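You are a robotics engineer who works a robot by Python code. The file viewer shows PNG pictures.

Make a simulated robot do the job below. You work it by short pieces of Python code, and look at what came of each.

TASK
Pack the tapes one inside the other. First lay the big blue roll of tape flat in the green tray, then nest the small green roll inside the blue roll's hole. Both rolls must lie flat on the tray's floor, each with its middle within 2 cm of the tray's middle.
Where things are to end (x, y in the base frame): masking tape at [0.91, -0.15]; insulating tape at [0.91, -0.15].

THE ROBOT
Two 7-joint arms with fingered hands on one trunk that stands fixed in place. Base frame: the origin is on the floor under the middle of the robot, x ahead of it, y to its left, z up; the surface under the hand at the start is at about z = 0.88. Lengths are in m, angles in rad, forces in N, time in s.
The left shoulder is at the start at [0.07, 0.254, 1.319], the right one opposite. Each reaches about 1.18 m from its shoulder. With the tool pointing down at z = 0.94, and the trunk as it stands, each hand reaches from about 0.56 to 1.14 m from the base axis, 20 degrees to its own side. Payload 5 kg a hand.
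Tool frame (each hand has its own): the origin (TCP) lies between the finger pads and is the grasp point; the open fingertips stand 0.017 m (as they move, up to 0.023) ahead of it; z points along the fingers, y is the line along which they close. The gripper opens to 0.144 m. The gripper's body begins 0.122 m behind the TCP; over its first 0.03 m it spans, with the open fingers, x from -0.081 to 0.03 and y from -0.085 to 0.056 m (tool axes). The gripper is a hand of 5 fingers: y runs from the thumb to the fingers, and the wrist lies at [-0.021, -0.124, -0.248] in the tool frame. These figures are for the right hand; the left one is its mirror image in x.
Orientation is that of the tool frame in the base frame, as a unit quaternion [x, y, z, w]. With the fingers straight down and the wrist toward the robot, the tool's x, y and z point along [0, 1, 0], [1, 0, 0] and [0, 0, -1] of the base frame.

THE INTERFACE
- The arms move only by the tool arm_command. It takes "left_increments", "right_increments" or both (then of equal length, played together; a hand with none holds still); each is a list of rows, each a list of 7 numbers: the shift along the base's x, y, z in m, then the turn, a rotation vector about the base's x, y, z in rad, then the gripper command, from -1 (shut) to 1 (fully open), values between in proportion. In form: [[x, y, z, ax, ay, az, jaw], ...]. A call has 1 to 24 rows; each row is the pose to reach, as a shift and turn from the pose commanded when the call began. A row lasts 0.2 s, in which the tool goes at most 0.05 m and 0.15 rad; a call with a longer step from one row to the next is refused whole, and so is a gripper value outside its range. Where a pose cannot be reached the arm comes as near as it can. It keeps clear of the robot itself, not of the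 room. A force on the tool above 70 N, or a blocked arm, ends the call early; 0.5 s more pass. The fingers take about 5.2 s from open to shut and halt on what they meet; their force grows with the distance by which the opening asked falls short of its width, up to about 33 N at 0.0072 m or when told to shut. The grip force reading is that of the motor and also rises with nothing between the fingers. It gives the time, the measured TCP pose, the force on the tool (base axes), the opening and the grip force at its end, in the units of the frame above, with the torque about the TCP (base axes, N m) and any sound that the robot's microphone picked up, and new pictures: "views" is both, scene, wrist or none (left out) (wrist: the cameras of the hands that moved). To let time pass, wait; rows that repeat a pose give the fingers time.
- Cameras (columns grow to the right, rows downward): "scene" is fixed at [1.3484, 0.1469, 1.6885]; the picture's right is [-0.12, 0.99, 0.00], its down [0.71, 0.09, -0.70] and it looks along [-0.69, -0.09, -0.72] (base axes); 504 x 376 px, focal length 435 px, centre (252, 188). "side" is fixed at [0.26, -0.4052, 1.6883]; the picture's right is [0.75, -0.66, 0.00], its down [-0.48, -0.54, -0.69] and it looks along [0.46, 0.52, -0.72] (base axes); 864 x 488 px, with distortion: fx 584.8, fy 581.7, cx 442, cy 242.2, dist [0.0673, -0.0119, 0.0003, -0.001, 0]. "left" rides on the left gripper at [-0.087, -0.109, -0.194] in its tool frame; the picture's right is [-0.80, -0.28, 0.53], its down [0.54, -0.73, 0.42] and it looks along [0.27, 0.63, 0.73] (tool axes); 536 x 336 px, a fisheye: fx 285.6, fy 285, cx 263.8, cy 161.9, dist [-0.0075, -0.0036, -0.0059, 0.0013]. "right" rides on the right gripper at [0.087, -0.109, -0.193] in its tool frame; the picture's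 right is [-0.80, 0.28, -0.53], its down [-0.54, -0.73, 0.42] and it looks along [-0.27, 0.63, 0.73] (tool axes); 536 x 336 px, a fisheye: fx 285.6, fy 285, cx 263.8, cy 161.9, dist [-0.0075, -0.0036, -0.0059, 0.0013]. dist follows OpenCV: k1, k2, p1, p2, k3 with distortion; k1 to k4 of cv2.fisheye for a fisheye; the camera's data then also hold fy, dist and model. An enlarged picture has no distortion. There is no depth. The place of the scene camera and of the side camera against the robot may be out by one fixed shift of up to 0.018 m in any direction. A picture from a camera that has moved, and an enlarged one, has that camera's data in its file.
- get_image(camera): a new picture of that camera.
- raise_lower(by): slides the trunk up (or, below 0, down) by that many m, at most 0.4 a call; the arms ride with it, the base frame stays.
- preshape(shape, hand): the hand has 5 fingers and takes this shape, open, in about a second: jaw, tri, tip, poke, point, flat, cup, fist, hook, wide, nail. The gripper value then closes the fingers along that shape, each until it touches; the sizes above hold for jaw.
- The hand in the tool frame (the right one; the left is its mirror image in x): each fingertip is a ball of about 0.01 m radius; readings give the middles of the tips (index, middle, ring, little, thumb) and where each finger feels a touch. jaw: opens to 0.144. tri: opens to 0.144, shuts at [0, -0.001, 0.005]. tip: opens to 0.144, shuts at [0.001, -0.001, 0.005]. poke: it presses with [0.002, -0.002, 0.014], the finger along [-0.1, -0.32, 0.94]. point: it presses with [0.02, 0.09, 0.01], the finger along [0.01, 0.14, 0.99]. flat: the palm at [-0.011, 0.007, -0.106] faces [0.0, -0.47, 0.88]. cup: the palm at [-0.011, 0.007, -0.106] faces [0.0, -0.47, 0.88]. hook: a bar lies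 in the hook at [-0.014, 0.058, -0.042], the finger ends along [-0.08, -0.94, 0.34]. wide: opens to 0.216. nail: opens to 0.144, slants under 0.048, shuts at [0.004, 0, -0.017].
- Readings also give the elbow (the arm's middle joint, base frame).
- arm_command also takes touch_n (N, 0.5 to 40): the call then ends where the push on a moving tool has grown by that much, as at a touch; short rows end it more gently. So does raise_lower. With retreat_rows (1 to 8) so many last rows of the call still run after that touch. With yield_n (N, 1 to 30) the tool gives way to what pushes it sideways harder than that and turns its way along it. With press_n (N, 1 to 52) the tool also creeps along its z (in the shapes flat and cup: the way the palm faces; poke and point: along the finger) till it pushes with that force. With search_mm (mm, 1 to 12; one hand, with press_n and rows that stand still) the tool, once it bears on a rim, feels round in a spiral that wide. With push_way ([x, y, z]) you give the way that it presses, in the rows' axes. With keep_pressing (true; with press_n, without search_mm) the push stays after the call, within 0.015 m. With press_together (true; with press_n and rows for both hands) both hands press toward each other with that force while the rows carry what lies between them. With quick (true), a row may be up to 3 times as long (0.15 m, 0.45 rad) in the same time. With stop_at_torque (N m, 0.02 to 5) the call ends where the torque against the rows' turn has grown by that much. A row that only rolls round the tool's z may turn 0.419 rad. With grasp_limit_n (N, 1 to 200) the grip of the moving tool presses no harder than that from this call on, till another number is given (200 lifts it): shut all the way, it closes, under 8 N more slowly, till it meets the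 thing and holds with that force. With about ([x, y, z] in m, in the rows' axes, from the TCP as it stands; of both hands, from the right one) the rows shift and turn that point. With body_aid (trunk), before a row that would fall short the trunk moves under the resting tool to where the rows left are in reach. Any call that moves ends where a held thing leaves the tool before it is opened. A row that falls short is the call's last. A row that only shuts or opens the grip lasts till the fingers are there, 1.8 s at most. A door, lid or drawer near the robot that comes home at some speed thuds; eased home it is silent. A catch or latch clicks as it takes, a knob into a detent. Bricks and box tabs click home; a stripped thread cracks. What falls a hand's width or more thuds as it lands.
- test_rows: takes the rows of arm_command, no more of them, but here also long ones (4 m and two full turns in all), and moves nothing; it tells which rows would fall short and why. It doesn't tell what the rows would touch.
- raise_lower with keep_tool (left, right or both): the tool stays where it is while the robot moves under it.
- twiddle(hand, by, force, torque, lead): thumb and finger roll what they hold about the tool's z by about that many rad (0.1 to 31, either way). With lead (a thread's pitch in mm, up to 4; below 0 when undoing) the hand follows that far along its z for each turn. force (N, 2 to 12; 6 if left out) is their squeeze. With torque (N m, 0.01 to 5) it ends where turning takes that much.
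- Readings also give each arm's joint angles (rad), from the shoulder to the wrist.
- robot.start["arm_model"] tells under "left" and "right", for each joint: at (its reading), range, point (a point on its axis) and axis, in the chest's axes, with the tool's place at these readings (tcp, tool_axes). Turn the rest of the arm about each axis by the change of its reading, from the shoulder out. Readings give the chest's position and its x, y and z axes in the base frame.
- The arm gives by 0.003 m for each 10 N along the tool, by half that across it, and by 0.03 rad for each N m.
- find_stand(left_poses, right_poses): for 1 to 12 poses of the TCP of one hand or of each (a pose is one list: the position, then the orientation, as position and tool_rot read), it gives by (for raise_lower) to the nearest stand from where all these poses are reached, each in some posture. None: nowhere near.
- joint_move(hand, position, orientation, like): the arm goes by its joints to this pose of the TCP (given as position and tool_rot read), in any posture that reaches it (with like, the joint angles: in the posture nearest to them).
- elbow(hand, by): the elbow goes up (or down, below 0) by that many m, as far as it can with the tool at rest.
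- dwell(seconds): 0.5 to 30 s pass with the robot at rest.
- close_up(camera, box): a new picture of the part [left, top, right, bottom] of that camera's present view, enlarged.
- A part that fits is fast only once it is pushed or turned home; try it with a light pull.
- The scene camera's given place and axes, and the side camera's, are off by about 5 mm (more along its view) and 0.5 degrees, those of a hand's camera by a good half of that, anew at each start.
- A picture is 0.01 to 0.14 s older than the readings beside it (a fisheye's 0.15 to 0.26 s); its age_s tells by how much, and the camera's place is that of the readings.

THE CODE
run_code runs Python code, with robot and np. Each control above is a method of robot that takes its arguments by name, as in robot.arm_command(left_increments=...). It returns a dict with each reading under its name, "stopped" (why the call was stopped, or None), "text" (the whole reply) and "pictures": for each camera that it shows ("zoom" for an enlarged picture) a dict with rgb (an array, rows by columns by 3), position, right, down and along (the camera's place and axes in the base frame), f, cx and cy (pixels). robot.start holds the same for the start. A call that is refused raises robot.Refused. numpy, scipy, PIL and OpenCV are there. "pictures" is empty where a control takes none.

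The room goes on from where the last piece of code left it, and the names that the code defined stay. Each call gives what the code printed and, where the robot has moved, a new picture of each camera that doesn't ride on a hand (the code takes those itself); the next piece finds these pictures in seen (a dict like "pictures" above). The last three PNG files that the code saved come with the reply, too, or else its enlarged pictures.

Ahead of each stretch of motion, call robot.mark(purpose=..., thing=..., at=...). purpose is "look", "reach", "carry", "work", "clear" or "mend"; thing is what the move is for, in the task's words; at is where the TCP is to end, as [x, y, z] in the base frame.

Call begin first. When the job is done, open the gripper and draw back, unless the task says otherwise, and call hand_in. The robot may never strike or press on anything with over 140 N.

Request:
begin()

```text
The code runs in /workdir/runs/start0.
time_s: 0.0
left_position: [0.7381, 0.3217, 1.1216]
left_tool_rot: [0.707, 0.707, -0.001, 0.0]
left_contact_force: [0.3, 0.1, -0.2]
left_moment: [-0.03, 0.0, -0.01]
left_grip_width: 0.1437
left_grip_force: 0.0
left_shape: jaw
left_fingertips: [[-0.0084, 0.0811, 0.0045], [0.0157, 0.0816, 0.0058], [0.0386, 0.0833, 0.0007], [0.0605, 0.0805, -0.0267], [0.0004, -0.0822, 0.0032]]
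left_joint angles: [0.738, 0.555, -0.209, 2.002, 0.599, -1.909, 0.415]
left_elbow: [0.3659, 0.4942, 1.0448]
right_position: [0.8118, -0.2818, 1.1757]
right_tool_rot: [0.707, 0.707, -0.001, -0.001]
right_contact_force: [-0.2, -0.5, 1.0]
right_moment: [0.01, 0.0, -0.01]
right_grip_width: 0.1436
right_grip_force: 0.1
right_shape: jaw
right_fingertips: [[0.0089, 0.081, 0.0054], [-0.0157, 0.0812, 0.0051], [-0.0391, 0.0836, 0.0001], [-0.0612, 0.0802, -0.0258], [0.0003, -0.0827, 0.0033]]
right_joint angles: [1.0, 0.553, -0.438, 1.78, 0.661, -1.838, 0.499]
right_elbow: [0.4291, -0.4872, 1.1258]
trunk travel left (down, up): [-0.417, 0.523]
chest position: [0.0086, -0.0002, 1.3184]
chest axes: [[1.0, -0.0002, -0.0061], [0.0002, 1.0, -0.0001], [0.0061, 0.0001, 1.0]]
at 0 s; pictures: scene, side
```

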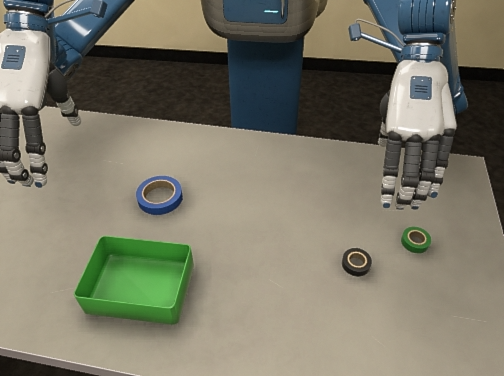

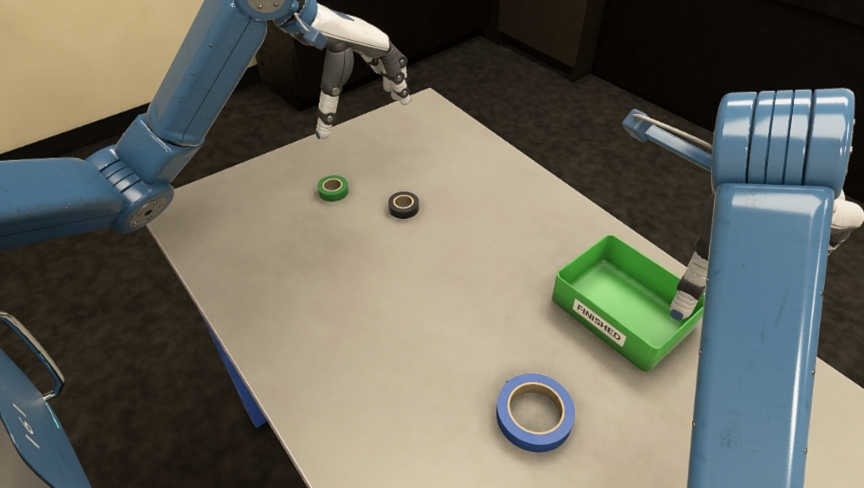

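```python
import numpy as np, cv2
from PIL import Image
print(robot.start.keys())
for k,v in robot.start['pictures'].items():
    print(k,{a:b for a,b in v.items() if a!='rgb'})
print(robot.start['arm_model'])
Z={}
def zoom(name,cam,box):
    r=robot.close_up(camera=cam,box=box)
    p=r['pictures']['zoom']; Z[name]=p
    Image.fromarray(p['rgb']).save(name+'.png')
    print(name,p['rgb'].shape,{a:b for a,b in p.items() if a!='rgb'})
zoom('sc_blue','scene',[120,160,200,230])
zoom('sd_blue','side',[480,360,590,465])
zoom('sc_tray','scene',[60,220,210,335])
```

```text
dict_keys(['stopped', 'text', 'time_s', 'left_position', 'left_tool_rot', 'left_contact_force', 'left_moment', 'left_grip_width', 'left_grip_force', 'left_shape', 'left_fingertips', 'left_joint angles', 'left_elbow', 'right_position', 'right_tool_rot', 'right_contact_force', 'right_moment', 'right_grip_width', 'right_grip_force', 'right_shape', 'right_fingertips', 'right_joint angles', 'right_elbow', 'trunk travel left (down, up)', 'chest position', 'chest axes', 'pictures', 'arm_model'])
scene {'position': array([1.3484, 0.1469, 1.6885]), 'right': array([-0.1248,  0.9922,  0.    ]), 'down': array([ 0.7104,  0.0894, -0.6981]), 'along': array([-0.6927, -0.0872, -0.716 ]), 'f': 434.6, 'cx': 252.0, 'cy': 188.0, 'age_s': 0.099}
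right {'position': array([ 0.7035, -0.195 ,  1.3691]), 'right': array([ 0.2844, -0.7959,  0.5345]), 'down': array([-0.7266, -0.5427, -0.4215]), 'along': array([ 0.6254, -0.2684, -0.7326]), 'f': 285.6, 'cx': 263.8, 'cy': 161.9, 'fy': 285.0, 'dist': array([-0.0075, -0.0036, -0.0059,  0.0013]), 'model': 'fisheye', 'age_s': 0.222}
left {'position': array([0.6287, 0.2353, 1.3157]), 'right': array([-0.2841, -0.7957, -0.535 ]), 'down': array([-0.7255,  0.5432, -0.4226]), 'along': array([ 0.6268,  0.2681, -0.7316]), 'f': 285.6, 'cx': 263.8, 'cy': 161.9, 'fy': 285.0, 'dist': array([-0.0075, -0.0036, -0.0059,  0.0013]), 'model': 'fisheye', 'age_s': 0.178}
side {'position': array([ 0.26  , -0.4052,  1.6883]), 'right': array([ 0.7521, -0.6591,  0.    ]), 'down': array([-0.4754, -0.5424, -0.6926]), 'along': array([ 0.4565,  0.5209, -0.7213]), 'f': 584.8, 'cx': 442.0, 'cy': 242.2, 'fy': 581.7, 'dist': array([ 0.0673, -0.0119,  0.0003, -0.001 ,  0.    ]), 'model': 'radial', 'age_s': 0.11}
{'left': {'at': [0.7388, 0.55467, -0.21014, 2.00119, 0.59812, -1.90939, 0.41539], 'range': [[-1.15192, 2.96706], [-0.40143, 2.56563], [-2.56563, 2.56563], [0.03491, 2.51327], [-2.86234, 2.86234], [-2.00713, 2.00713], [-3.00197, 3.00197]], 'point': [[0.062, 0.1715, 0.0008], [0.062, 0.2535, 0.0009], [0.1429, 0.3275, -0.0869], [0.3596, 0.4938, -0.2711], [0.4561, 0.4553, -0.1734], [0.5973, 0.3434, 0.0586], [0.6309, 0.3434, 0.0151]], 'axis': [[0.0, -1.0, -0.0001], [0.7352, -0.0001, 0.6779], [-0.5763, -0.5267, 0.6249], [0.1957, -0.8313, -0.5202], [-0.4807, 0.381, -0.7898], [-0.3196, -0.9148, -0.2468], [-0.6106, -0.0003, 0.792]], 'slides': [False, False, False, False, False, False, False], 'tcp': [0.7243, 0.3222, -0.1882], 'tool_axes': [[0.0, 1.0, 0.0004], [0.9999, 0.0, 0.011], [0.011, 0.0004, -0.9999]]}, 'right':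 {'at': [1.0006, 0.55397, -0.43773, 1.77989, 0.66183, -1.83853, 0.49882], 'range': [[-1.15192, 2.96706], [-0.40143, 2.56563], [-2.56563, 2.56563], [0.03491, 2.51327], [-2.86234, 2.86234], [-2.00713, 2.00713], [-3.00197, 3.00197]], 'point': [[0.062, -0.1719, 0.0008], [0.062, -0.2539, 0.0008], [0.1629, -0.3277, -0.0631], [0.422, -0.4874, -0.1893], [0.522, -0.439, -0.0998], [0.6715, -0.3034, 0.1136], [0.7051, -0.3034, 0.0701]], 'axis': [[0.0, -1.0, -0.0001], [-0.5346, 0.0001, -0.8451], [0.7187, -0.526, -0.4547], [-0.176, -0.7703, 0.6129], [0.5089, 0.4617, 0.7265], [0.379, -0.878, 0.2925], [0.6107, -0.0002, -0.7918]], 'slides': [False, False, False, False, False, False, False], 'tcp': [0.7985, -0.2822, -0.1332], 'tool_axes': [[-0.0002, 1.0, -0.0004], [0.9999, 0.0002, 0.0112], [0.0112, -0.0004, -0.9999]]}}
sc_blue (376, 504, 3) {'position': array([1.3484, 0.1469, 1.6885]), 'right': array([-0.1248,  0.9922,  0.    ]), 'down': array([ 0.7104,  0.0894, -0.6981]), 'along': array([-0.6927, -0.0872, -0.716 ]), 'f': 2334.2, 'cx': 746.2, 'cy': 150.4, 'age_s': 0.099}
sd_blue (486, 864, 3) {'position': array([ 0.26  , -0.4052,  1.6883]), 'right': array([ 0.7521, -0.6591,  0.    ]), 'down': array([-0.4754, -0.5424, -0.6926]), 'along': array([ 0.4565,  0.5209, -0.7213]), 'f': 2733.1, 'cx': -0.0, 'cy': -550.0, 'age_s': 0.11}
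sc_tray (376, 504, 3) {'position': array([1.3484, 0.1469, 1.6885]), 'right': array([-0.1248,  0.9922,  0.    ]), 'down': array([ 0.7104,  0.0894, -0.6981]), 'along': array([-0.6927, -0.0872, -0.716 ]), 'f': 1420.8, 'cx': 634.5, 'cy': -104.6, 'age_s': 0.099}
at 0 s; pictures: sc_blue.png, sd_blue.png, sc_tray.png
```

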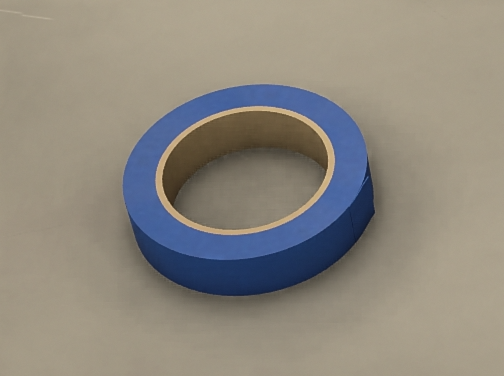

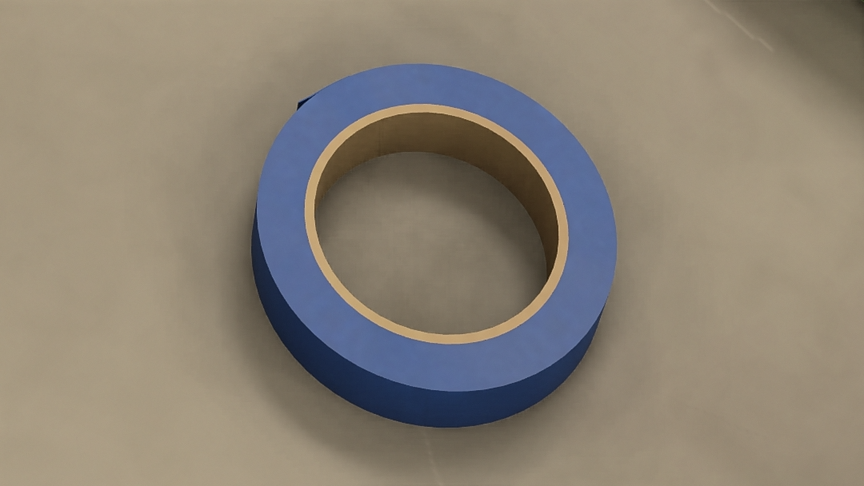

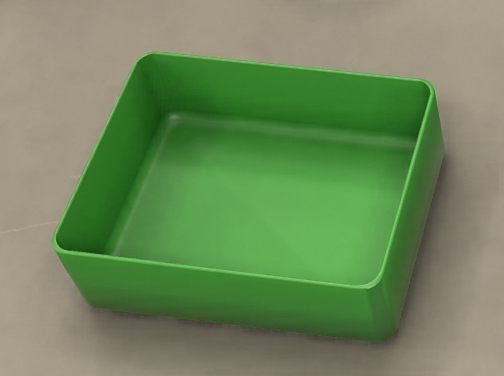

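```python
zoom('sc_green','scene',[386,215,446,265])
zoom('sd_green','side',[295,160,375,215])
zoom('sd_tray','side',[540,225,720,380])
```

```text
sc_green (376, 504, 3) {'position': array([1.3484, 0.1469, 1.6885]), 'right': array([-0.1248,  0.9922,  0.    ]), 'down': array([ 0.7104,  0.0894, -0.6981]), 'along': array([-0.6927, -0.0872, -0.716 ]), 'f': 3267.8, 'cx': -981.3, 'cy': -203.0, 'age_s': 0.099}
sd_green (486, 864, 3) {'position': array([ 0.26  , -0.4052,  1.6883]), 'right': array([ 0.7521, -0.6591,  0.    ]), 'down': array([-0.4754, -0.5424, -0.6926]), 'along': array([ 0.4565,  0.5209, -0.7213]), 'f': 5146.2, 'cx': 1369.4, 'cy': 725.6, 'age_s': 0.11}
sd_tray (486, 864, 3) {'position': array([ 0.26  , -0.4052,  1.6883]), 'right': array([ 0.7521, -0.6591,  0.    ]), 'down': array([-0.4754, -0.5424, -0.6926]), 'along': array([ 0.4565,  0.5209, -0.7213]), 'f': 1834.5, 'cx': -151.5, 'cy': 54.0, 'age_s': 0.11}
at 0 s; pictures: sc_green.png, sd_green.png, sd_tray.png
```

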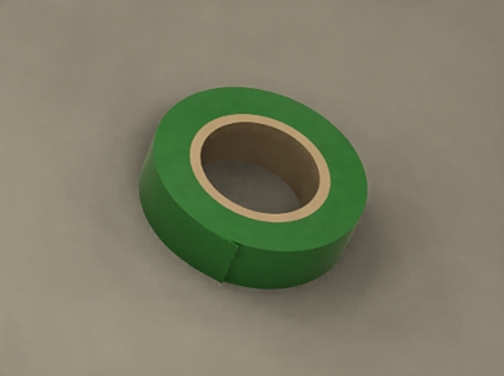

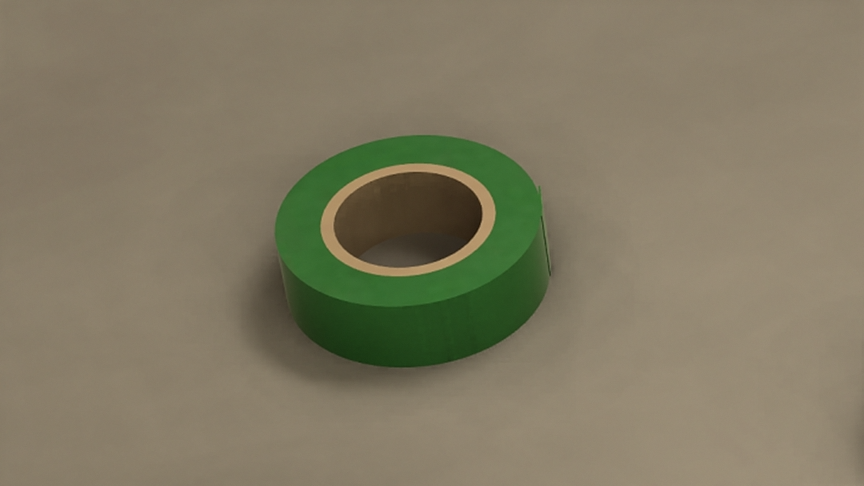

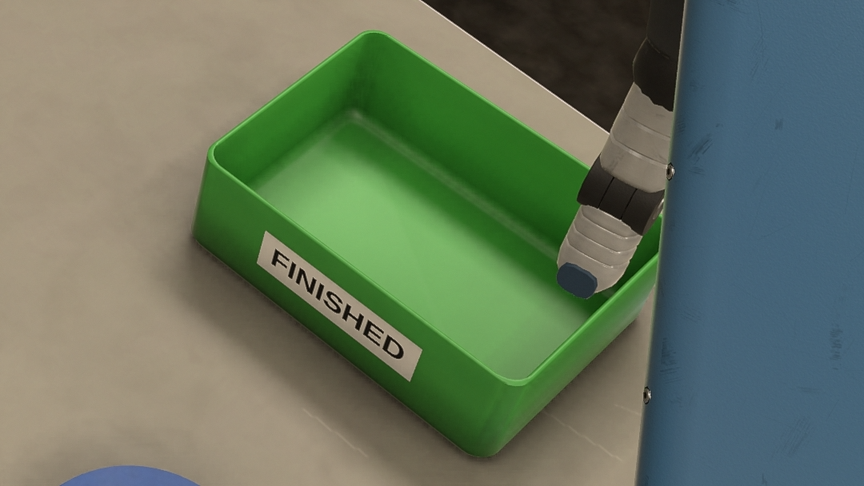

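```python
for c in ['left','right']:
    r=robot.get_image(camera=c); Z[c+'0']=r['pictures'][c]
    Image.fromarray(Z[c+'0']['rgb']).resize((1072,672),Image.BICUBIC).save(c+'0.png')
```

```text
at 0 s; pictures: left0.png, right0.png
```

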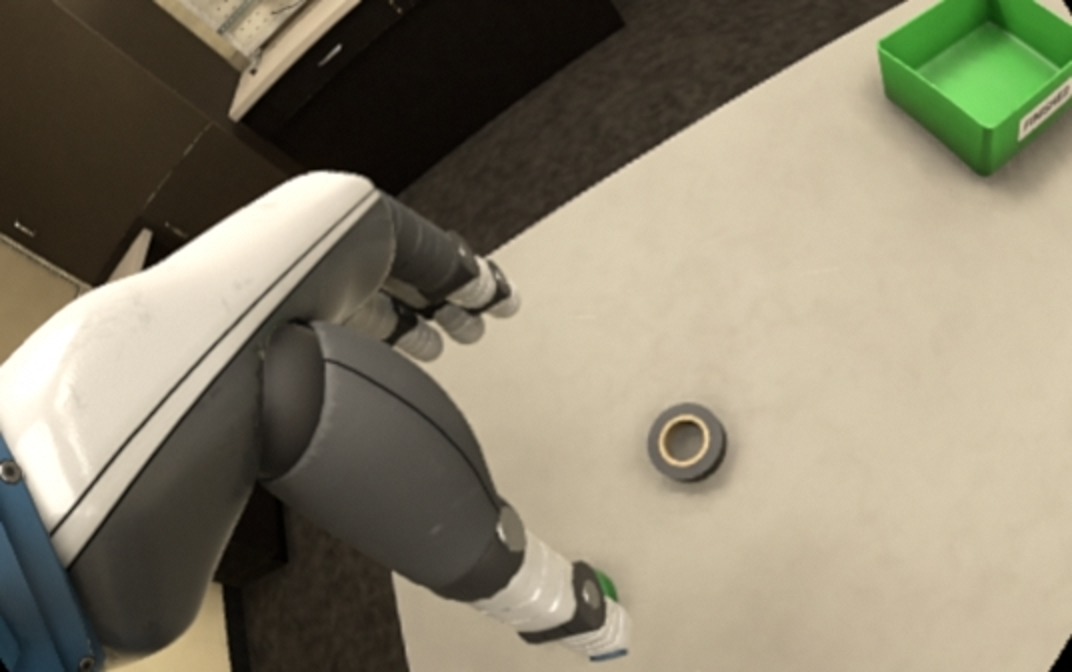

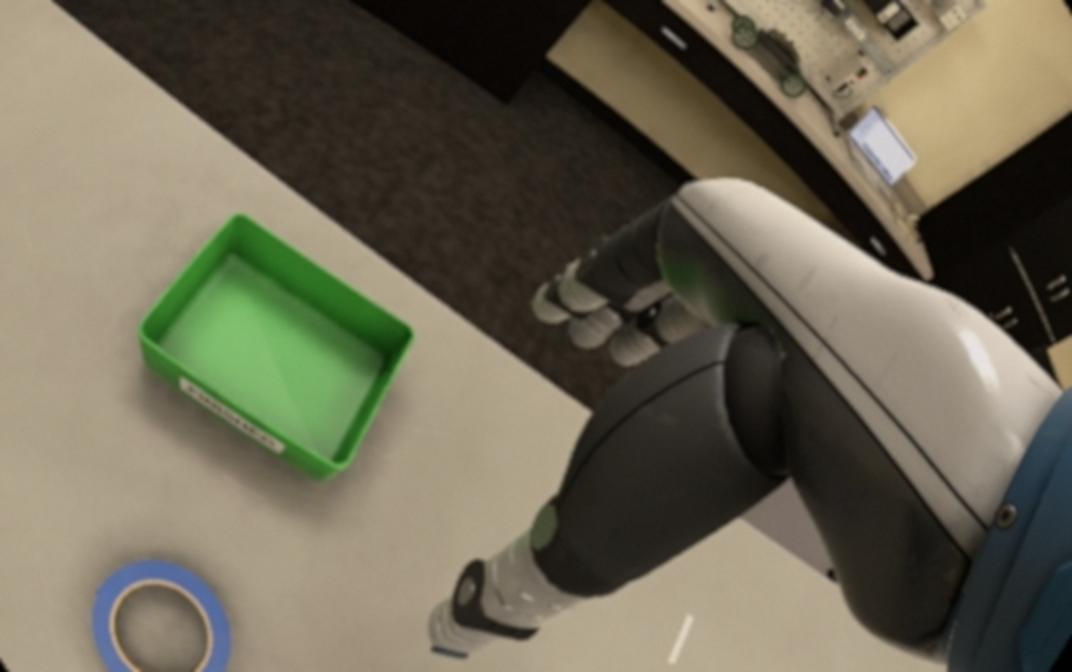

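```python
from scipy.optimize import least_squares
from scipy.spatial.transform import Rotation as Rot
def ray(p,uv):
    uv=np.atleast_2d(np.array(uv,float))
    fx=p['f']; fy=p.get('fy',fx)
    K=np.array([[fx,0,p['cx']],[0,fy,p['cy']],[0,0,1]])
    m=p.get('model')
    if m=='fisheye': n=cv2.fisheye.undistortPoints(uv.reshape(-1,1,2),K,np.array(p['dist'],float)).reshape(-1,2)
    elif m=='radial': n=cv2.undistortPoints(uv.reshape(-1,1,2),K,np.array(p['dist'],float)).reshape(-1,2)
    else: n=(uv-[p['cx'],p['cy']])/[fx,fy]
    d=n[:,:1]*p['right']+n[:,1:]*p['down']+p['along']
    return d/np.linalg.norm(d,axis=1,keepdims=True)
def onz(p,uv,z):
    d=ray(p,uv); t=(z-p['position'][2])/d[:,2]
    return p['position']+d*t[:,None]
def proj(p,P):
    P=np.atleast_2d(P)-p['position']
    c=np.stack([P@p['right'],P@p['down'],P@p['along']],1)
    fx=p['f']; fy=p.get('fy',fx)
    K=np.array([[fx,0,p['cx']],[0,fy,p['cy']],[0,0,1]])
    m=p.get('model')
    if m=='fisheye': return cv2.fisheye.projectPoints(c.reshape(-1,1,3),np.zeros(3),np.zeros(3),K,np.array(p['dist'],float))[0].reshape(-1,2)
    if m=='radial': return cv2.projectPoints(c.reshape(-1,1,3),np.zeros(3),np.zeros(3),K,np.array(p['dist'],float))[0].reshape(-1,2)
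    return c[:,:2]/c[:,2:]*[fx,fy]+[p['cx'],p['cy']]
def tri(obs):
    A=np.zeros((3,3));b=np.zeros(3)
    for p,uv in obs:
        d=ray(p,uv)[0]; M=np.eye(3)-np.outer(d,d); A+=M; b+=M@p['position']
    X=np.linalg.solve(A,b)
    return X,[np.linalg.norm(np.cross(X-p['position'],ray(p,uv)[0])) for p,uv in obs]
def circ(P):
    A=np.c_[2*P[:,:2],np.ones(len(P))]; s=np.linalg.lstsq(A,(P[:,:2]**2).sum(1),rcond=None)[0]
    r=np.sqrt(s[2]+s[0]**2+s[1]**2)
    return s[:2],r,np.std(np.linalg.norm(P[:,:2]-s[:2],axis=1))
def core(p):
    # bright tan ring
    rgb=p['rgb'].astype(float); hsv=cv2.cvtColor(p['rgb'],cv2.COLOR_RGB2HSV)
    m=((hsv[...,0]>8)&(hsv[...,0]<28)&(hsv[...,1]>75)&(hsv[...,2]>135)).astype(np.uint8)
    cs,h=cv2.findContours(m,cv2.RETR_CCOMP,cv2.CHAIN_APPROX_NONE)
    cs=sorted(cs,key=cv2.contourArea,reverse=True)[:2]
    return [c.reshape(-1,2).astype(float) for c in cs]
for n in ['sc_blue','sd_blue','sc_green','sd_green']:
    p=Z[n]; cs=core(p)
    for z in [0.89,0.90,0.91]:
        print(n,z,[ (np.round(c,4),round(r,4),round(s,4)) for c,r,s in [circ(onz(p,c,z)) for c in cs]])
```

```text
sc_blue 0.89 [(array([ 0.6174, -0.1847]), np.float64(0.041), np.float64(0.0002)), (array([ 0.6176, -0.1846]), np.float64(0.0393), np.float64(0.0003))]
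sc_blue 0.9 [(array([ 0.6266, -0.1805]), np.float64(0.0405), np.float64(0.0002)), (array([ 0.6267, -0.1805]), np.float64(0.0388), np.float64(0.0003))]
sc_blue 0.91 [(array([ 0.6357, -0.1764]), np.float64(0.04), np.float64(0.0002)), (array([ 0.6359, -0.1763]), np.float64(0.0383), np.float64(0.0003))]
sd_blue 0.89 [(array([ 0.6455, -0.176 ]), np.float64(0.0412), np.float64(0.0001)), (array([ 0.6456, -0.1759]), np.float64(0.0387), np.float64(0.0001))]
sd_blue 0.9 [(array([ 0.6407, -0.1788]), np.float64(0.0407), np.float64(0.0001)), (array([ 0.6407, -0.1788]), np.float64(0.0383), np.float64(0.0001))]
sd_blue 0.91 [(array([ 0.6358, -0.1817]), np.float64(0.0402), np.float64(0.0001)), (array([ 0.6359, -0.1817]), np.float64(0.0378), np.float64(0.0001))]
sc_green 0.89 [(array([0.6859, 0.4479]), np.float64(0.0206), np.float64(0.0001)), (array([0.6858, 0.4478]), np.float64(0.0179), np.float64(0.0001))]
sc_green 0.9 [(array([0.6942, 0.4441]), np.float64(0.0203), np.float64(0.0001)), (array([0.6941, 0.4441]), np.float64(0.0177), np.float64(0.0001))]
sc_green 0.91 [(array([0.7025, 0.4403]), np.float64(0.02), np.float64(0.0001)), (array([0.7024, 0.4403]), np.float64(0.0175), np.float64(0.0001))]
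sd_green 0.89 [(array([0.7034, 0.4474]), np.float64(0.0203), np.float64(0.0001)), (array([0.7034, 0.4473]), np.float64(0.0176), np.float64(0.0001))]
sd_green 0.9 [(array([0.6979, 0.4367]), np.float64(0.02), np.float64(0.0001)), (array([0.6979, 0.4367]), np.float64(0.0174), np.float64(0.0001))]
sd_green 0.91 [(array([0.6923, 0.426 ]), np.float64(0.0198), np.float64(0.0001)), (array([0.6923, 0.426 ]), np.float64(0.0172), np.float64(0.0001))]
at 0 s; pictures: none, as the robot has not moved
```

```python
np.set_printoptions(precision=4,suppress=True)
def sil(p,col):
    hsv=cv2.cvtColor(p['rgb'],cv2.COLOR_RGB2HSV)
    if col=='b': m=(hsv[...,0]>95)&(hsv[...,0]<130)&(hsv[...,1]>70)
    else: m=(hsv[...,0]>42)&(hsv[...,0]<85)&(hsv[...,1]>90)
    cs,h=cv2.findContours(m.astype(np.uint8),cv2.RETR_EXTERNAL,cv2.CHAIN_APPROX_NONE)
    return max(cs,key=cv2.contourArea).reshape(-1,2).astype(float)
th=np.linspace(0,2*np.pi,180,endpoint=False)
def ring(c,r,z): return np.c_[c[0]+r*np.cos(th),c[1]+r*np.sin(th),np.full(len(th),z)]
def fitcyl(p,col,ztop,x0):
    s=sil(p,col)[::3]
    def res(x):
        pts=np.vstack([proj(p,ring(x,x[2],ztop)),proj(p,ring(x,x[2],ztop-x[3]))]).astype(np.float32)
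        h=cv2.convexHull(pts)
        return [cv2.pointPolygonTest(h,(float(a),float(b)),True) for a,b in s]
    r=least_squares(res,x0,loss='soft_l1',diff_step=1e-3,x_scale=0.001)
    return r.x,np.std(r.fun)
print(fitcyl(Z['sc_blue'],'b',0.907,[0.633,-0.178,0.055,0.025]))
print(fitcyl(Z['sd_blue'],'b',0.907,[0.636,-0.18,0.055,0.025]))
print(fitcyl(Z['sc_green'],'g',0.90,[0.694,0.444,0.03,0.02]))
print(fitcyl(Z['sd_green'],'g',0.90,[0.698,0.437,0.03,0.02]))
zoom('r_blue','right',[35,270,125,336])
zoom('r_tray','right',[60,100,220,245])
zoom('l_black','left',[285,190,375,315])
```

```text
(array([ 0.6331, -0.1774,  0.0558,  0.0248]), np.float64(0.4539389237607735))
(array([ 0.6371, -0.1809,  0.0555,  0.0243]), np.float64(0.6550672370955708))
(array([0.6937, 0.4445, 0.0307, 0.0203]), np.float64(0.9514660865312121))
(array([0.698 , 0.4369, 0.0305, 0.0192]), np.float64(1.4032092463346828))
r_blue (536, 536, 3) {'position': array([ 0.7035, -0.195 ,  1.3691]), 'right': array([ 0.2844, -0.7959,  0.5345]), 'down': array([-0.7266, -0.5427, -0.4215]), 'along': array([ 0.6254, -0.2684, -0.7326]), 'f': 716.8, 'cx': 938.3, 'cy': -247.0, 'age_s': 0.222}
r_tray (536, 536, 3) {'position': array([ 0.7035, -0.195 ,  1.3691]), 'right': array([ 0.2844, -0.7959,  0.5345]), 'down': array([-0.7266, -0.5427, -0.4215]), 'along': array([ 0.6254, -0.2684, -0.7326]), 'f': 710.6, 'cx': 645.8, 'cy': 232.3, 'age_s': 0.222}
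l_black (536, 536, 3) {'position': array([0.6287, 0.2353, 1.3157]), 'right': array([-0.2841, -0.7957, -0.535 ]), 'down': array([-0.7255,  0.5432, -0.4226]), 'along': array([ 0.6268,  0.2681, -0.7316]), 'f': 996.3, 'cx': 0.7, 'cy': -98.7, 'age_s': 0.178}
at 0 s; pictures: r_blue.png, r_tray.png, l_black.png
```

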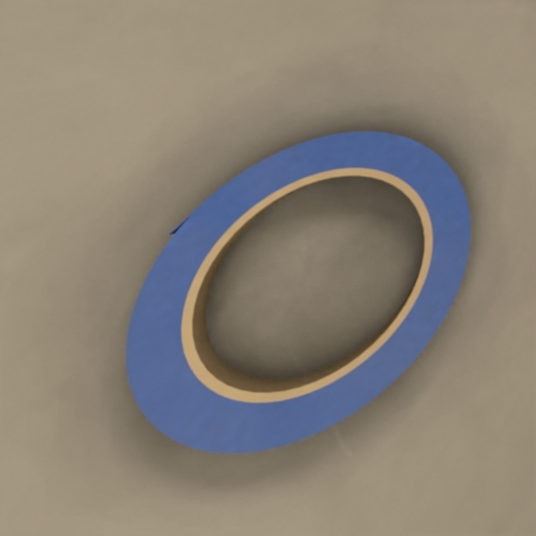

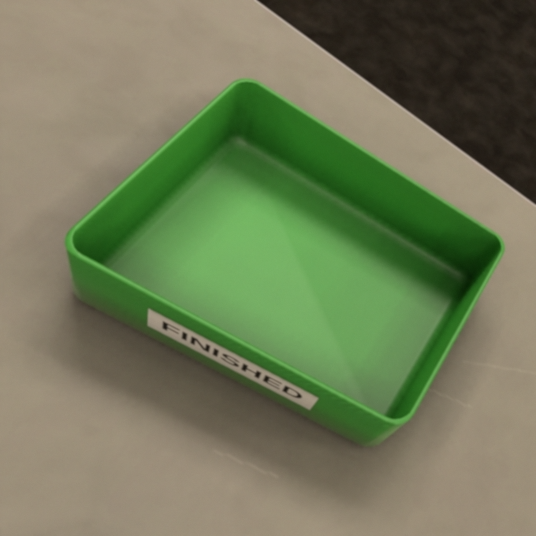

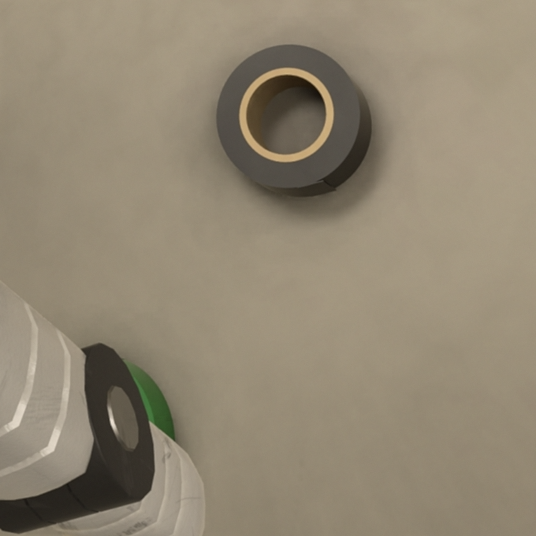

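```python
for n in ['r_blue','l_black']:
    p=Z[n]; cs=core(p)
    for z in [0.895,0.90,0.905,0.91]:
        print(n,z,[ (np.round(c,4),round(r,4),round(s,4)) for c,r,s in [circ(onz(p,c,z)) for c in cs]])
zoom('sc_black','scene',[327,237,387,287])
zoom('sd_black','side',[365,178,445,233])
for n in ['sc_black','sd_black']:
    p=Z[n]; cs=core(p)
    for z in [0.895,0.90,0.905,0.91]:
        print(n,z,[ (np.round(c,4),round(r,4),round(s,4)) for c,r,s in [circ(onz(p,c,z)) for c in cs]])
# tray rim corners
C={'near-left':[('sc_tray',(431,82)),('sd_tray',(210,153)),('r_tray',(68,243))],
'far-left':[('sc_tray',(374,287)),('sd_tray',(372,31)),('r_tray',(245,80))],
'far-right':[('sc_tray',(55,248)),('r_tray',(502,243))],
'near-right':[('sc_tray',(146,54)),('sd_tray',(516,384)),('r_tray',(402,422))]}
for k,o in C.items():
    print(k,tri([(Z[a],b) for a,b in o]))
    print([onz(Z[a],b,0.94)[0] for a,b in o])
```

```text
r_blue 0.895 [(array([ 0.6555, -0.1869]), np.float64(0.0409), np.float64(0.0001)), (array([ 0.6556, -0.187 ]), np.float64(0.0385), np.float64(0.0001))]
r_blue 0.9 [(array([ 0.656, -0.187]), np.float64(0.0405), np.float64(0.0001)), (array([ 0.6561, -0.1871]), np.float64(0.0381), np.float64(0.0001))]
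r_blue 0.905 [(array([ 0.6565, -0.1871]), np.float64(0.04), np.float64(0.0001)), (array([ 0.6566, -0.1872]), np.float64(0.0377), np.float64(0.0001))]
r_blue 0.91 [(array([ 0.657 , -0.1872]), np.float64(0.0396), np.float64(0.0001)), (array([ 0.6571, -0.1873]), np.float64(0.0373), np.float64(0.0001))]
l_black 0.895 [(array([0.7977, 0.303 ]), np.float64(0.0206), np.float64(0.0001)), (array([0.7977, 0.303 ]), np.float64(0.0177), np.float64(0.0001))]
l_black 0.9 [(array([0.7956, 0.3022]), np.float64(0.0203), np.float64(0.0001)), (array([0.7957, 0.3022]), np.float64(0.0175), np.float64(0.0001))]
l_black 0.905 [(array([0.7936, 0.3014]), np.float64(0.0201), np.float64(0.0001)), (array([0.7937, 0.3014]), np.float64(0.0172), np.float64(0.0001))]
l_black 0.91 [(array([0.7916, 0.3006]), np.float64(0.0198), np.float64(0.0001)), (array([0.7917, 0.3006]), np.float64(0.017), np.float64(0.0001))]
sc_black (376, 504, 3) {'position': array([1.3484, 0.1469, 1.6885]), 'right': array([-0.1248,  0.9922,  0.    ]), 'down': array([ 0.7104,  0.0894, -0.6981]), 'along': array([-0.6927, -0.0872, -0.716 ]), 'f': 3267.8, 'cx': -537.6, 'cy': -368.5, 'age_s': 0.099}
sd_black (486, 864, 3) {'position': array([ 0.26  , -0.4052,  1.6883]), 'right': array([ 0.7521, -0.6591,  0.    ]), 'down': array([-0.4754, -0.5424, -0.6926]), 'along': array([ 0.4565,  0.5209, -0.7213]), 'f': 5146.2, 'cx': 757.0, 'cy': 567.5, 'age_s': 0.11}
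sc_black 0.895 [(array([0.7696, 0.3071]), np.float64(0.0205), np.float64(0.0002)), (array([0.7696, 0.307 ]), np.float64(0.0177), np.float64(0.0001))]
sc_black 0.9 [(array([0.7732, 0.3061]), np.float64(0.0204), np.float64(0.0002)), (array([0.7732, 0.306 ]), np.float64(0.0176), np.float64(0.0001))]
sc_black 0.905 [(array([0.7769, 0.305 ]), np.float64(0.0202), np.float64(0.0002)), (array([0.7769, 0.305 ]), np.float64(0.0175), np.float64(0.0001))]
sc_black 0.91 [(array([0.7805, 0.304 ]), np.float64(0.0201), np.float64(0.0002)), (array([0.7805, 0.304 ]), np.float64(0.0174), np.float64(0.0001))]
sd_black 0.895 [(array([0.7791, 0.3051]), np.float64(0.0203), np.float64(0.0001)), (array([0.7791, 0.3051]), np.float64(0.0174), np.float64(0.0001))]
sd_black 0.9 [(array([0.7758, 0.3006]), np.float64(0.0201), np.float64(0.0001)), (array([0.7758, 0.3006]), np.float64(0.0173), np.float64(0.0001))]
sd_black 0.905 [(array([0.7725, 0.2962]), np.float64(0.02), np.float64(0.0001)), (array([0.7725, 0.2962]), np.float64(0.0172), np.float64(0.0001))]
sd_black 0.91 [(array([0.7693, 0.2917]), np.float64(0.0199), np.float64(0.0001)), (array([0.7693, 0.2917]), np.float64(0.0171), np.float64(0.0001))]
near-left (array([ 0.8275, -0.0562,  0.9552]), [np.float64(0.008546428585268852), np.float64(0.006676510214445471), np.float64(0.01376051828982241)])
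[array([ 0.8095, -0.0547,  0.94  ]), array([ 0.8311, -0.0484,  0.94  ]), array([ 0.8436, -0.0595,  0.94  ])]
far-left (array([ 0.9676, -0.0562,  0.9521]), [np.float64(0.00603269933509728), np.float64(0.0068870049744361875), np.float64(0.012223308741510546)])
[array([ 0.9578, -0.0545,  0.94  ]), array([ 0.971 , -0.0486,  0.94  ]), array([ 0.9857, -0.06  ,  0.94  ])]
far-right (array([ 0.9684, -0.2444,  0.961 ]), [np.float64(0.00660369151569596), np.float64(0.006603691515695862)])
[array([ 0.9566, -0.2485,  0.94  ]), array([ 0.9856, -0.2535,  0.94  ])]
near-right (array([ 0.8266, -0.2451,  0.9558]), [np.float64(0.007523905876036921), np.float64(0.006652623322740831), np.float64(0.01200567428726991)])
[array([ 0.8106, -0.2475,  0.94  ]), array([ 0.8303, -0.2429,  0.94  ]), array([ 0.8428, -0.2535,  0.94  ])]
at 0 s; pictures: sc_black.png, sd_black.png
```

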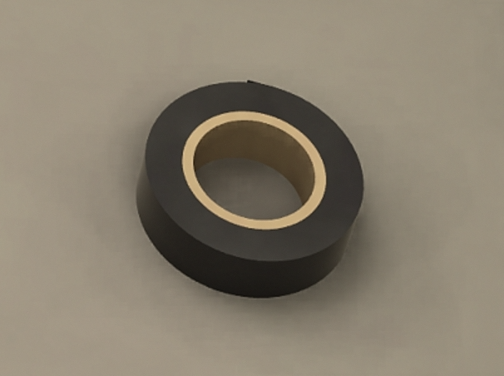

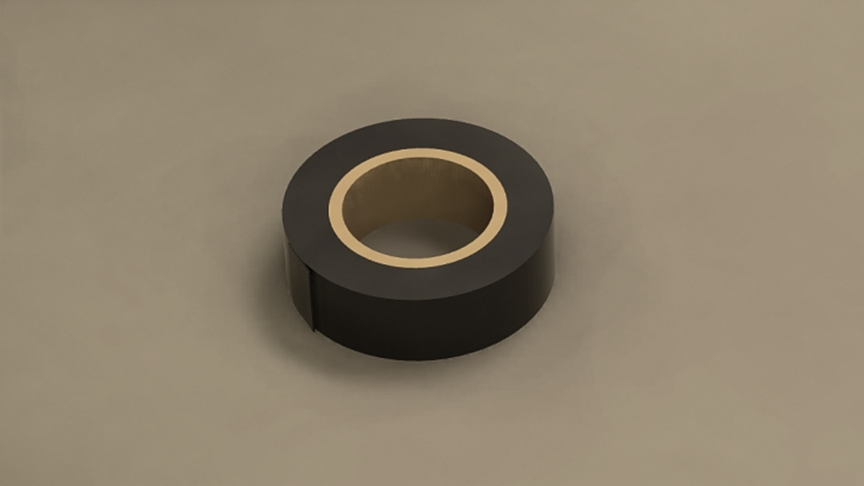

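```python
cams=['scene','side','left','right']
camof=lambda n:{'sc':'scene','sd':'side','l':'left','r':'right'}[n.split('_')[0]]
def adj(p,dp,dr):
    q=dict(p); R=Rot.from_rotvec(dr)
    q['position']=p['position']+dp
    for k in ['right','down','along']: q[k]=R.apply(p[k])
    return q
rings={n:core(Z[n])[0][::12] for n in ['sc_blue','sd_blue','r_blue','sc_green','sd_green','sc_black','sd_black','l_black']}
def unpack(x):
    S=x[:3]; E={c:(x[3+6*i:6+6*i]+(S if i<2 else 0),x[6+6*i:9+6*i]) for i,c in enumerate(cams)}
    o=x[27:]
    return S,E,o
def res(x):
    S,E,o=unpack(x); r=[]
    zt=o[0]
    ob={'blue':(o[1:3],o[3],zt+0.0243),'green':(o[4:6],o[6],zt+0.0192),'black':(o[7:9],o[6],zt+0.0192)}
    for n,c in rings.items():
        p=adj(Z[n],*E[camof(n)]); cc,rr,z=ob[n.split('_')[1]]
        P=onz(p,c,z); r+=list((np.linalg.norm(P[:,:2]-cc,axis=1)-rr)/0.001)
    for i,(k,oo) in enumerate(C.items()):
        X=np.r_[o[10+2*i:12+2*i],o[9]]
        for n,uv in oo:
            p=adj(Z[n],*E[camof(n)]); r+=list((onz(p,uv,X[2])[0,:2]-X[:2])/0.0015)
    r+=list(S/0.012); r.append(max(0,np.linalg.norm(S)-0.018)/0.0005)
    for i in range(4):
        r+=list(x[3+6*i:6+6*i]/(0.004 if i<2 else 0.002)); r+=list(x[6+6*i:9+6*i]/(0.006 if i<2 else 0.0035))
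    r.append((zt-0.88)/0.004)
    return np.array(r)
x0=np.r_[np.zeros(27),0.88,0.655,-0.185,0.04,0.715,0.436,0.02,0.795,0.302,0.945,0.84,-0.06,0.98,-0.06,0.98,-0.25,0.84,-0.25]
s=least_squares(res,x0,x_scale=0.001); S,E,o=unpack(s.x)
print(S,E,o,s.cost,sep='\n')
print(np.sqrt(np.diag(np.linalg.inv(s.jac.T@s.jac)))[27:])
R0=Rot.from_matrix(np.array([[0,1,0],[1,0,0],[0,0,-1]],float).T)
def Ryaw(d): return Rot.from_euler('z',d,degrees=True)*R0
cmd={h:[np.array(robot.start[h+'_position']),Rot.from_quat(robot.start[h+'_tool_rot'])] for h in ['left','right']}
def row(h,p,R,j): return [float(v) for v in np.r_[np.array(p)-cmd[h][0],(R*cmd[h][1].inv()).as_rotvec(),j]]
for yaw in [70,80,90]:
    rows=[row('right',p,Ryaw(yaw),1) for p in [(0.655,-0.185,0.97),(0.655,-0.185,0.9),(0.655,-0.185,1.0),(0.91,-0.155,1.0),(0.91,-0.155,0.9)]]
    print(yaw,robot.test_rows(right_increments=rows)['text'])
for yaw in [-20,-40,-60]:
    rows=[row('left',p,Ryaw(yaw),1) for p in [(0.715,0.436,0.97),(0.715,0.436,0.9),(0.715,0.436,1.0),(0.91,-0.155,1.0),(0.91,-0.155,0.92)]]
    print(yaw,robot.test_rows(left_increments=rows)['text'])
```

```text
[ 0.0145 -0.0035 -0.0048]
{'scene': (array([ 0.0171, -0.0027, -0.0043]), array([-0.0034, -0.004 ,  0.0018])), 'side': (array([ 0.0136, -0.0047, -0.0058]), array([ 0.004 , -0.0043, -0.0034])), 'left': (array([ 0.0003, -0.0021, -0.0009]), array([-0.003 ,  0.0002, -0.0012])), 'right': (array([-0.0008,  0.0022,  0.0014]), array([ 0.0031, -0.0004,  0.0017]))}
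[ 0.8786  0.6555 -0.1834  0.0403  0.7187  0.4355  0.0202  0.7964  0.2988
  0.9467  0.8409 -0.057   0.9825 -0.0571  0.9824 -0.2486  0.8402 -0.2483]
14.720754145495327
[0.0024 0.002  0.002  0.0002 0.0022 0.0026 0.0001 0.002  0.0022 0.0023
 0.0022 0.0021 0.0024 0.0022 0.0027 0.0025 0.0023 0.0023]
70 every row is in reach
right fingertips at the last pose, as now bent (base frame): [[0.929, -0.076, 0.896], [0.953, -0.084, 0.895], [0.975, -0.091, 0.901], [0.994, -0.101, 0.927], [0.881, -0.233, 0.898]]
80 every row is in reach
right fingertips at the last pose, as now bent (base frame): [[0.915, -0.074, 0.896], [0.94, -0.077, 0.895], [0.962, -0.08, 0.901], [0.984, -0.087, 0.927], [0.895, -0.237, 0.898]]
90 every row is in reach
right fingertips at the last pose, as now bent (base frame): [[0.901, -0.074, 0.896], [0.926, -0.073, 0.895], [0.949, -0.072, 0.901], [0.971, -0.075, 0.927], [0.91, -0.238, 0.898]]
-20 every row is in reach
left fingertips at the last pose, as now bent (base frame): [[0.982, -0.19, 0.916], [0.991, -0.167, 0.915], [1.0, -0.146, 0.921], [1.005, -0.124, 0.948], [0.831, -0.126, 0.918]]
-40 every row is in reach
left fingertips at the last pose, as now bent (base frame): [[0.965, -0.213, 0.916], [0.982, -0.195, 0.915], [0.997, -0.178, 0.921], [1.009, -0.159, 0.948], [0.845, -0.101, 0.918]]
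-60 every row is in reach
left fingertips at the last pose, as now bent (base frame): [[0.941, -0.229, 0.916], [0.963, -0.217, 0.915], [0.984, -0.207, 0.921], [1.001, -0.193, 0.948], [0.867, -0.082, 0.918]]
at 0 s; pictures: scene, side
```

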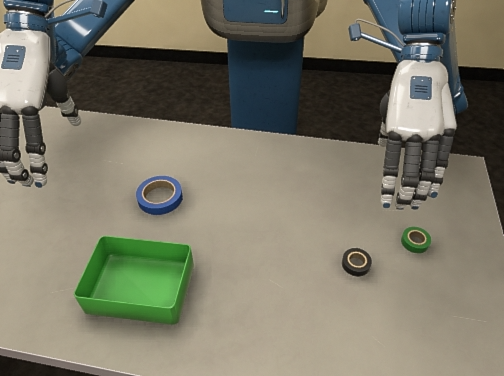

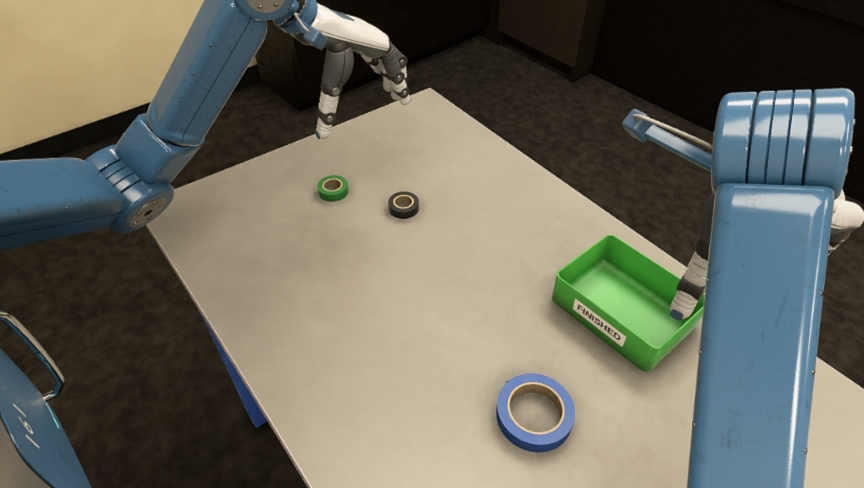

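```python
BLUE=np.array([0.6555,-0.184]); GREEN=np.array([0.7187,0.4355]); TRAY=np.array([0.9115,-0.1527])
robot.mark(purpose='reach',thing='big blue roll of tape',at=[0.655,-0.184,0.90])
r=robot.preshape(shape='tri',hand='right'); print(r['text'])
zoom('sc_rh','scene',[0,60,130,200])
r=robot.get_image(camera='right'); Image.fromarray(r['pictures']['right']['rgb']).resize((1072,672),Image.BICUBIC).save('right1.png')
```

```text
time_s: 0.9
left_position: [0.7382, 0.3218, 1.1215]
left_tool_rot: [0.707, 0.707, -0.001, 0.0]
left_contact_force: [1.0, -0.2, -0.3]
left_moment: [0.01, 0.0, -0.02]
left_grip_width: 0.1437
left_grip_force: 0.1
left_shape: jaw
left_fingertips: [[-0.0084, 0.0811, 0.0045], [0.0157, 0.0816, 0.0058], [0.0386, 0.0833, 0.0007], [0.0605, 0.0805, -0.0267], [0.0004, -0.0822, 0.0032]]
left_joint angles: [0.74, 0.555, -0.211, 2.0, 0.599, -1.909, 0.415]
left_elbow: [0.3659, 0.4942, 1.0448]
right_position: [0.8121, -0.2816, 1.1757]
right_tool_rot: [0.707, 0.707, -0.001, 0.0]
right_contact_force: [-0.2, 0.1, 1.6]
right_moment: [0.0, 0.02, 0.0]
right_grip_width: 0.1422
right_grip_force: 0.0
right_shape: tri
right_fingertips: [[0.0119, 0.0816, 0.0051], [-0.0127, 0.0826, 0.0067], [-0.0356, -0.0108, -0.0758], [-0.0521, -0.013, -0.0787], [0.0003, -0.0827, 0.0033]]
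right_joint angles: [1.002, 0.553, -0.438, 1.778, 0.661, -1.84, 0.499]
right_elbow: [0.4291, -0.4872, 1.1258]
trunk travel left (down, up): [-0.417, 0.523]
chest position: [0.0084, -0.0002, 1.3184]
chest axes: [[1.0, 0.0, -0.0059], [0.0, 1.0, -0.0001], [0.0059, 0.0001, 1.0]]
sc_rh (376, 504, 3) {'position': array([1.3484, 0.1469, 1.6885]), 'right': array([-0.1248,  0.9922,  0.    ]), 'down': array([ 0.7104,  0.0894, -0.6981]), 'along': array([-0.6927, -0.0872, -0.716 ]), 'f': 1167.1, 'cx': 676.8, 'cy': 343.8, 'age_s': 0.099}
at 1 s; pictures: scene, side, sc_rh.png, right1.png
```

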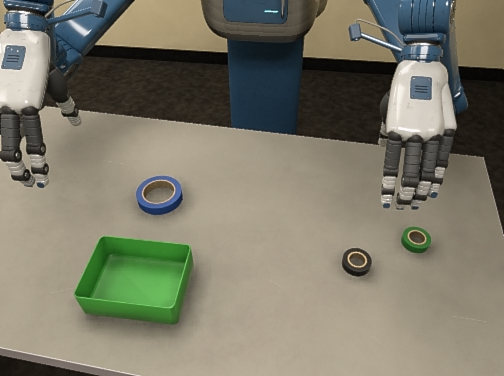

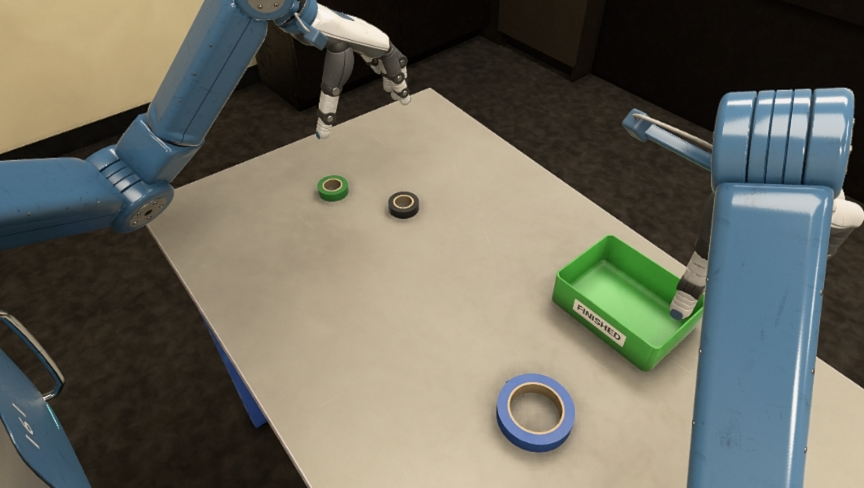

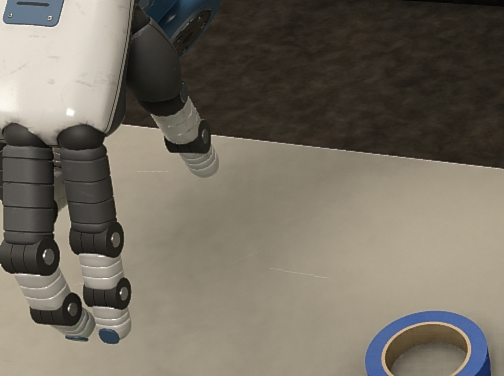

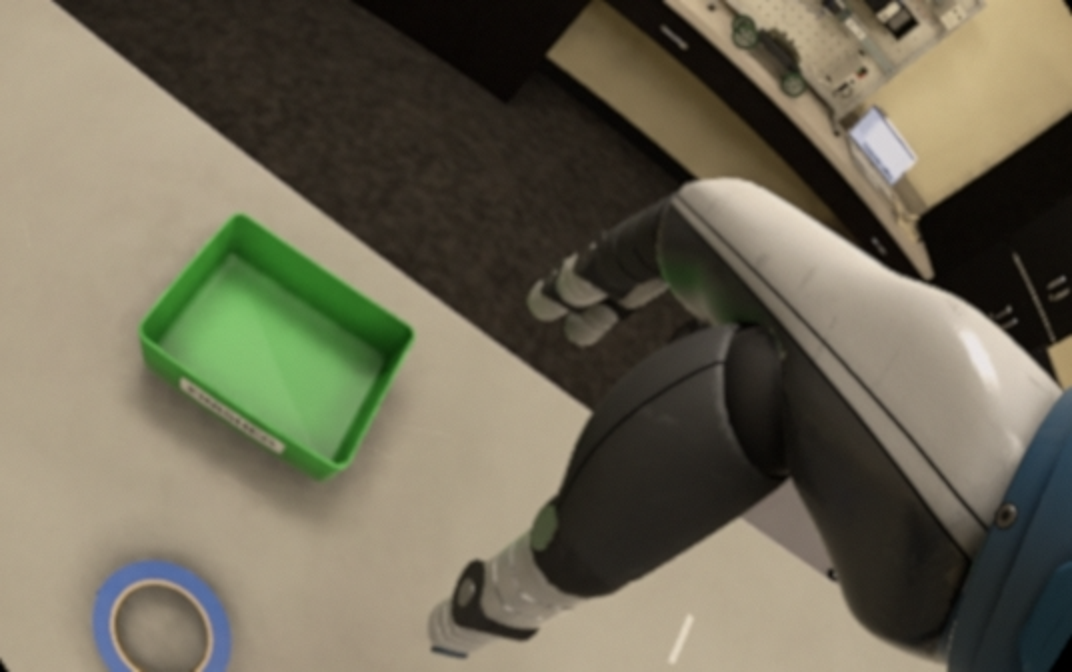

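```python
from scipy.spatial.transform import Slerp
jawc={'left':1.0,'right':1.0}
def J(w): return float(np.clip(2*w/0.144-1,-1,1))
def bez(P,t):
    P=[np.array(p,float) for p in P]
    while len(P)>1: P=[(1-t)*a+t*b for a,b in zip(P,P[1:])]
    return P[0]
def plan(h,ctrl,R=None,j=None,vmax=0.04,wmax=0.13,nmin=2):
    p0,Ra=cmd[h]; R=Ra if R is None else R; j0=jawc[h]; j=j0 if j is None else j
    pts=np.array([bez([p0]+list(ctrl),t) for t in np.linspace(0,1,300)])
    s=np.r_[0,np.cumsum(np.linalg.norm(np.diff(pts,axis=0),axis=1))]; L=s[-1]
    ang=(R*Ra.inv()).magnitude()
    n=int(max(nmin,np.ceil(1.33*L/vmax),np.ceil(1.33*ang/wmax))); assert n<=24,n
    tt=np.linspace(0,1,401); v=np.minimum(1,np.minimum(tt,1-tt)/0.25); u=np.cumsum(v); u=(u-u[0])/(u[-1]-u[0])
    sl=Slerp([0,1],Rot.concatenate([Ra,R])); rows=[]
    for k in range(1,n+1):
        a=float(np.interp(k/n,tt,u)); p=[np.interp(a*L,s,pts[:,i]) for i in range(3)]
        rows.append(row(h,p,sl(min(a,1.0)),j0+(j-j0)*min(1,1.3*k/n)))
    return rows,np.array(ctrl[-1],float),R,j
def show(r,h):
    print('stopped:',r['stopped'])
    other='left' if h=='right' else 'right'
    print('\n'.join(l for l in r['text'].split('\n') if not l.startswith(other+'_') and not l.startswith('chest axes')))
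def go(h,ctrl,R=None,j=None,vmax=0.04,wmax=0.13,nmin=2,**kw):
    rows,p,R,j=plan(h,ctrl,R,j,vmax,wmax,nmin)
    r=robot.arm_command(**{h+'_increments':rows},**kw)
    jawc[h]=j
    cmd[h]=[p,R] if r['stopped'] is None else [np.array(r[h+'_position']),Rot.from_quat(r[h+'_tool_rot'])]
    show(r,h); return r
RB=Rot.from_euler('y',-6,degrees=True)*Ryaw(90)
ctrl=[(0.6555,-0.184,1.08),(0.6555,-0.184,0.95)]
t=robot.test_rows(right_increments=plan('right',ctrl,RB)[0]); print(t['text'])
if 'every row is in reach' in t['text']:
    r=go('right',ctrl,RB,views='wrist'); rl=r
    Z['right2']=r['pictures']['right']
    Image.fromarray(r['pictures']['right']['rgb']).resize((1072,672),Image.BICUBIC).save('right2.png')
    zoom('sc_pre','scene',[85,90,235,225])
```

```text
every row is in reach
right fingertips at the last pose, as now bent (base frame): [[0.644, -0.103, 0.945], [0.669, -0.102, 0.947], [0.683, -0.194, 1.03], [0.699, -0.197, 1.035], [0.655, -0.267, 0.948]]
stopped: None
time_s: 5.2
right_position: [0.6541, -0.1844, 0.9513]
right_tool_rot: [0.001, 0.999, 0.004, 0.053]
right_contact_force: [0.3, 0.3, 0.2]
right_moment: [0.0, -0.01, -0.02]
right_grip_width: 0.1422
right_grip_force: 0.0
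right_shape: tri
right_fingertips: [[0.0122, 0.0811, 0.0047], [-0.012, 0.0825, 0.0059], [-0.0346, -0.0102, -0.0786], [-0.0508, -0.0107, -0.088], [0.0003, -0.0827, 0.0033]]
right_joint angles: [0.602, 0.651, -0.475, 1.881, 1.361, -1.552, -0.855]
right_elbow: [0.3131, -0.5249, 1.0246]
right joints allow a turn about the tool's z of: [2.443, -2.618]
trunk travel left (down, up): [-0.417, 0.523]
chest position: [0.0066, 0.0004, 1.3189]
sc_pre (376, 504, 3) {'position': array([1.3484, 0.1469, 1.6885]), 'right': array([-0.1248,  0.9922,  0.    ]), 'down': array([ 0.7104,  0.0894, -0.6981]), 'along': array([-0.6927, -0.0872, -0.716 ]), 'f': 1210.3, 'cx': 508.2, 'cy': 272.9, 'age_s': 0.1}
at 5 s; pictures: scene, side, right2.png, sc_pre.png
```

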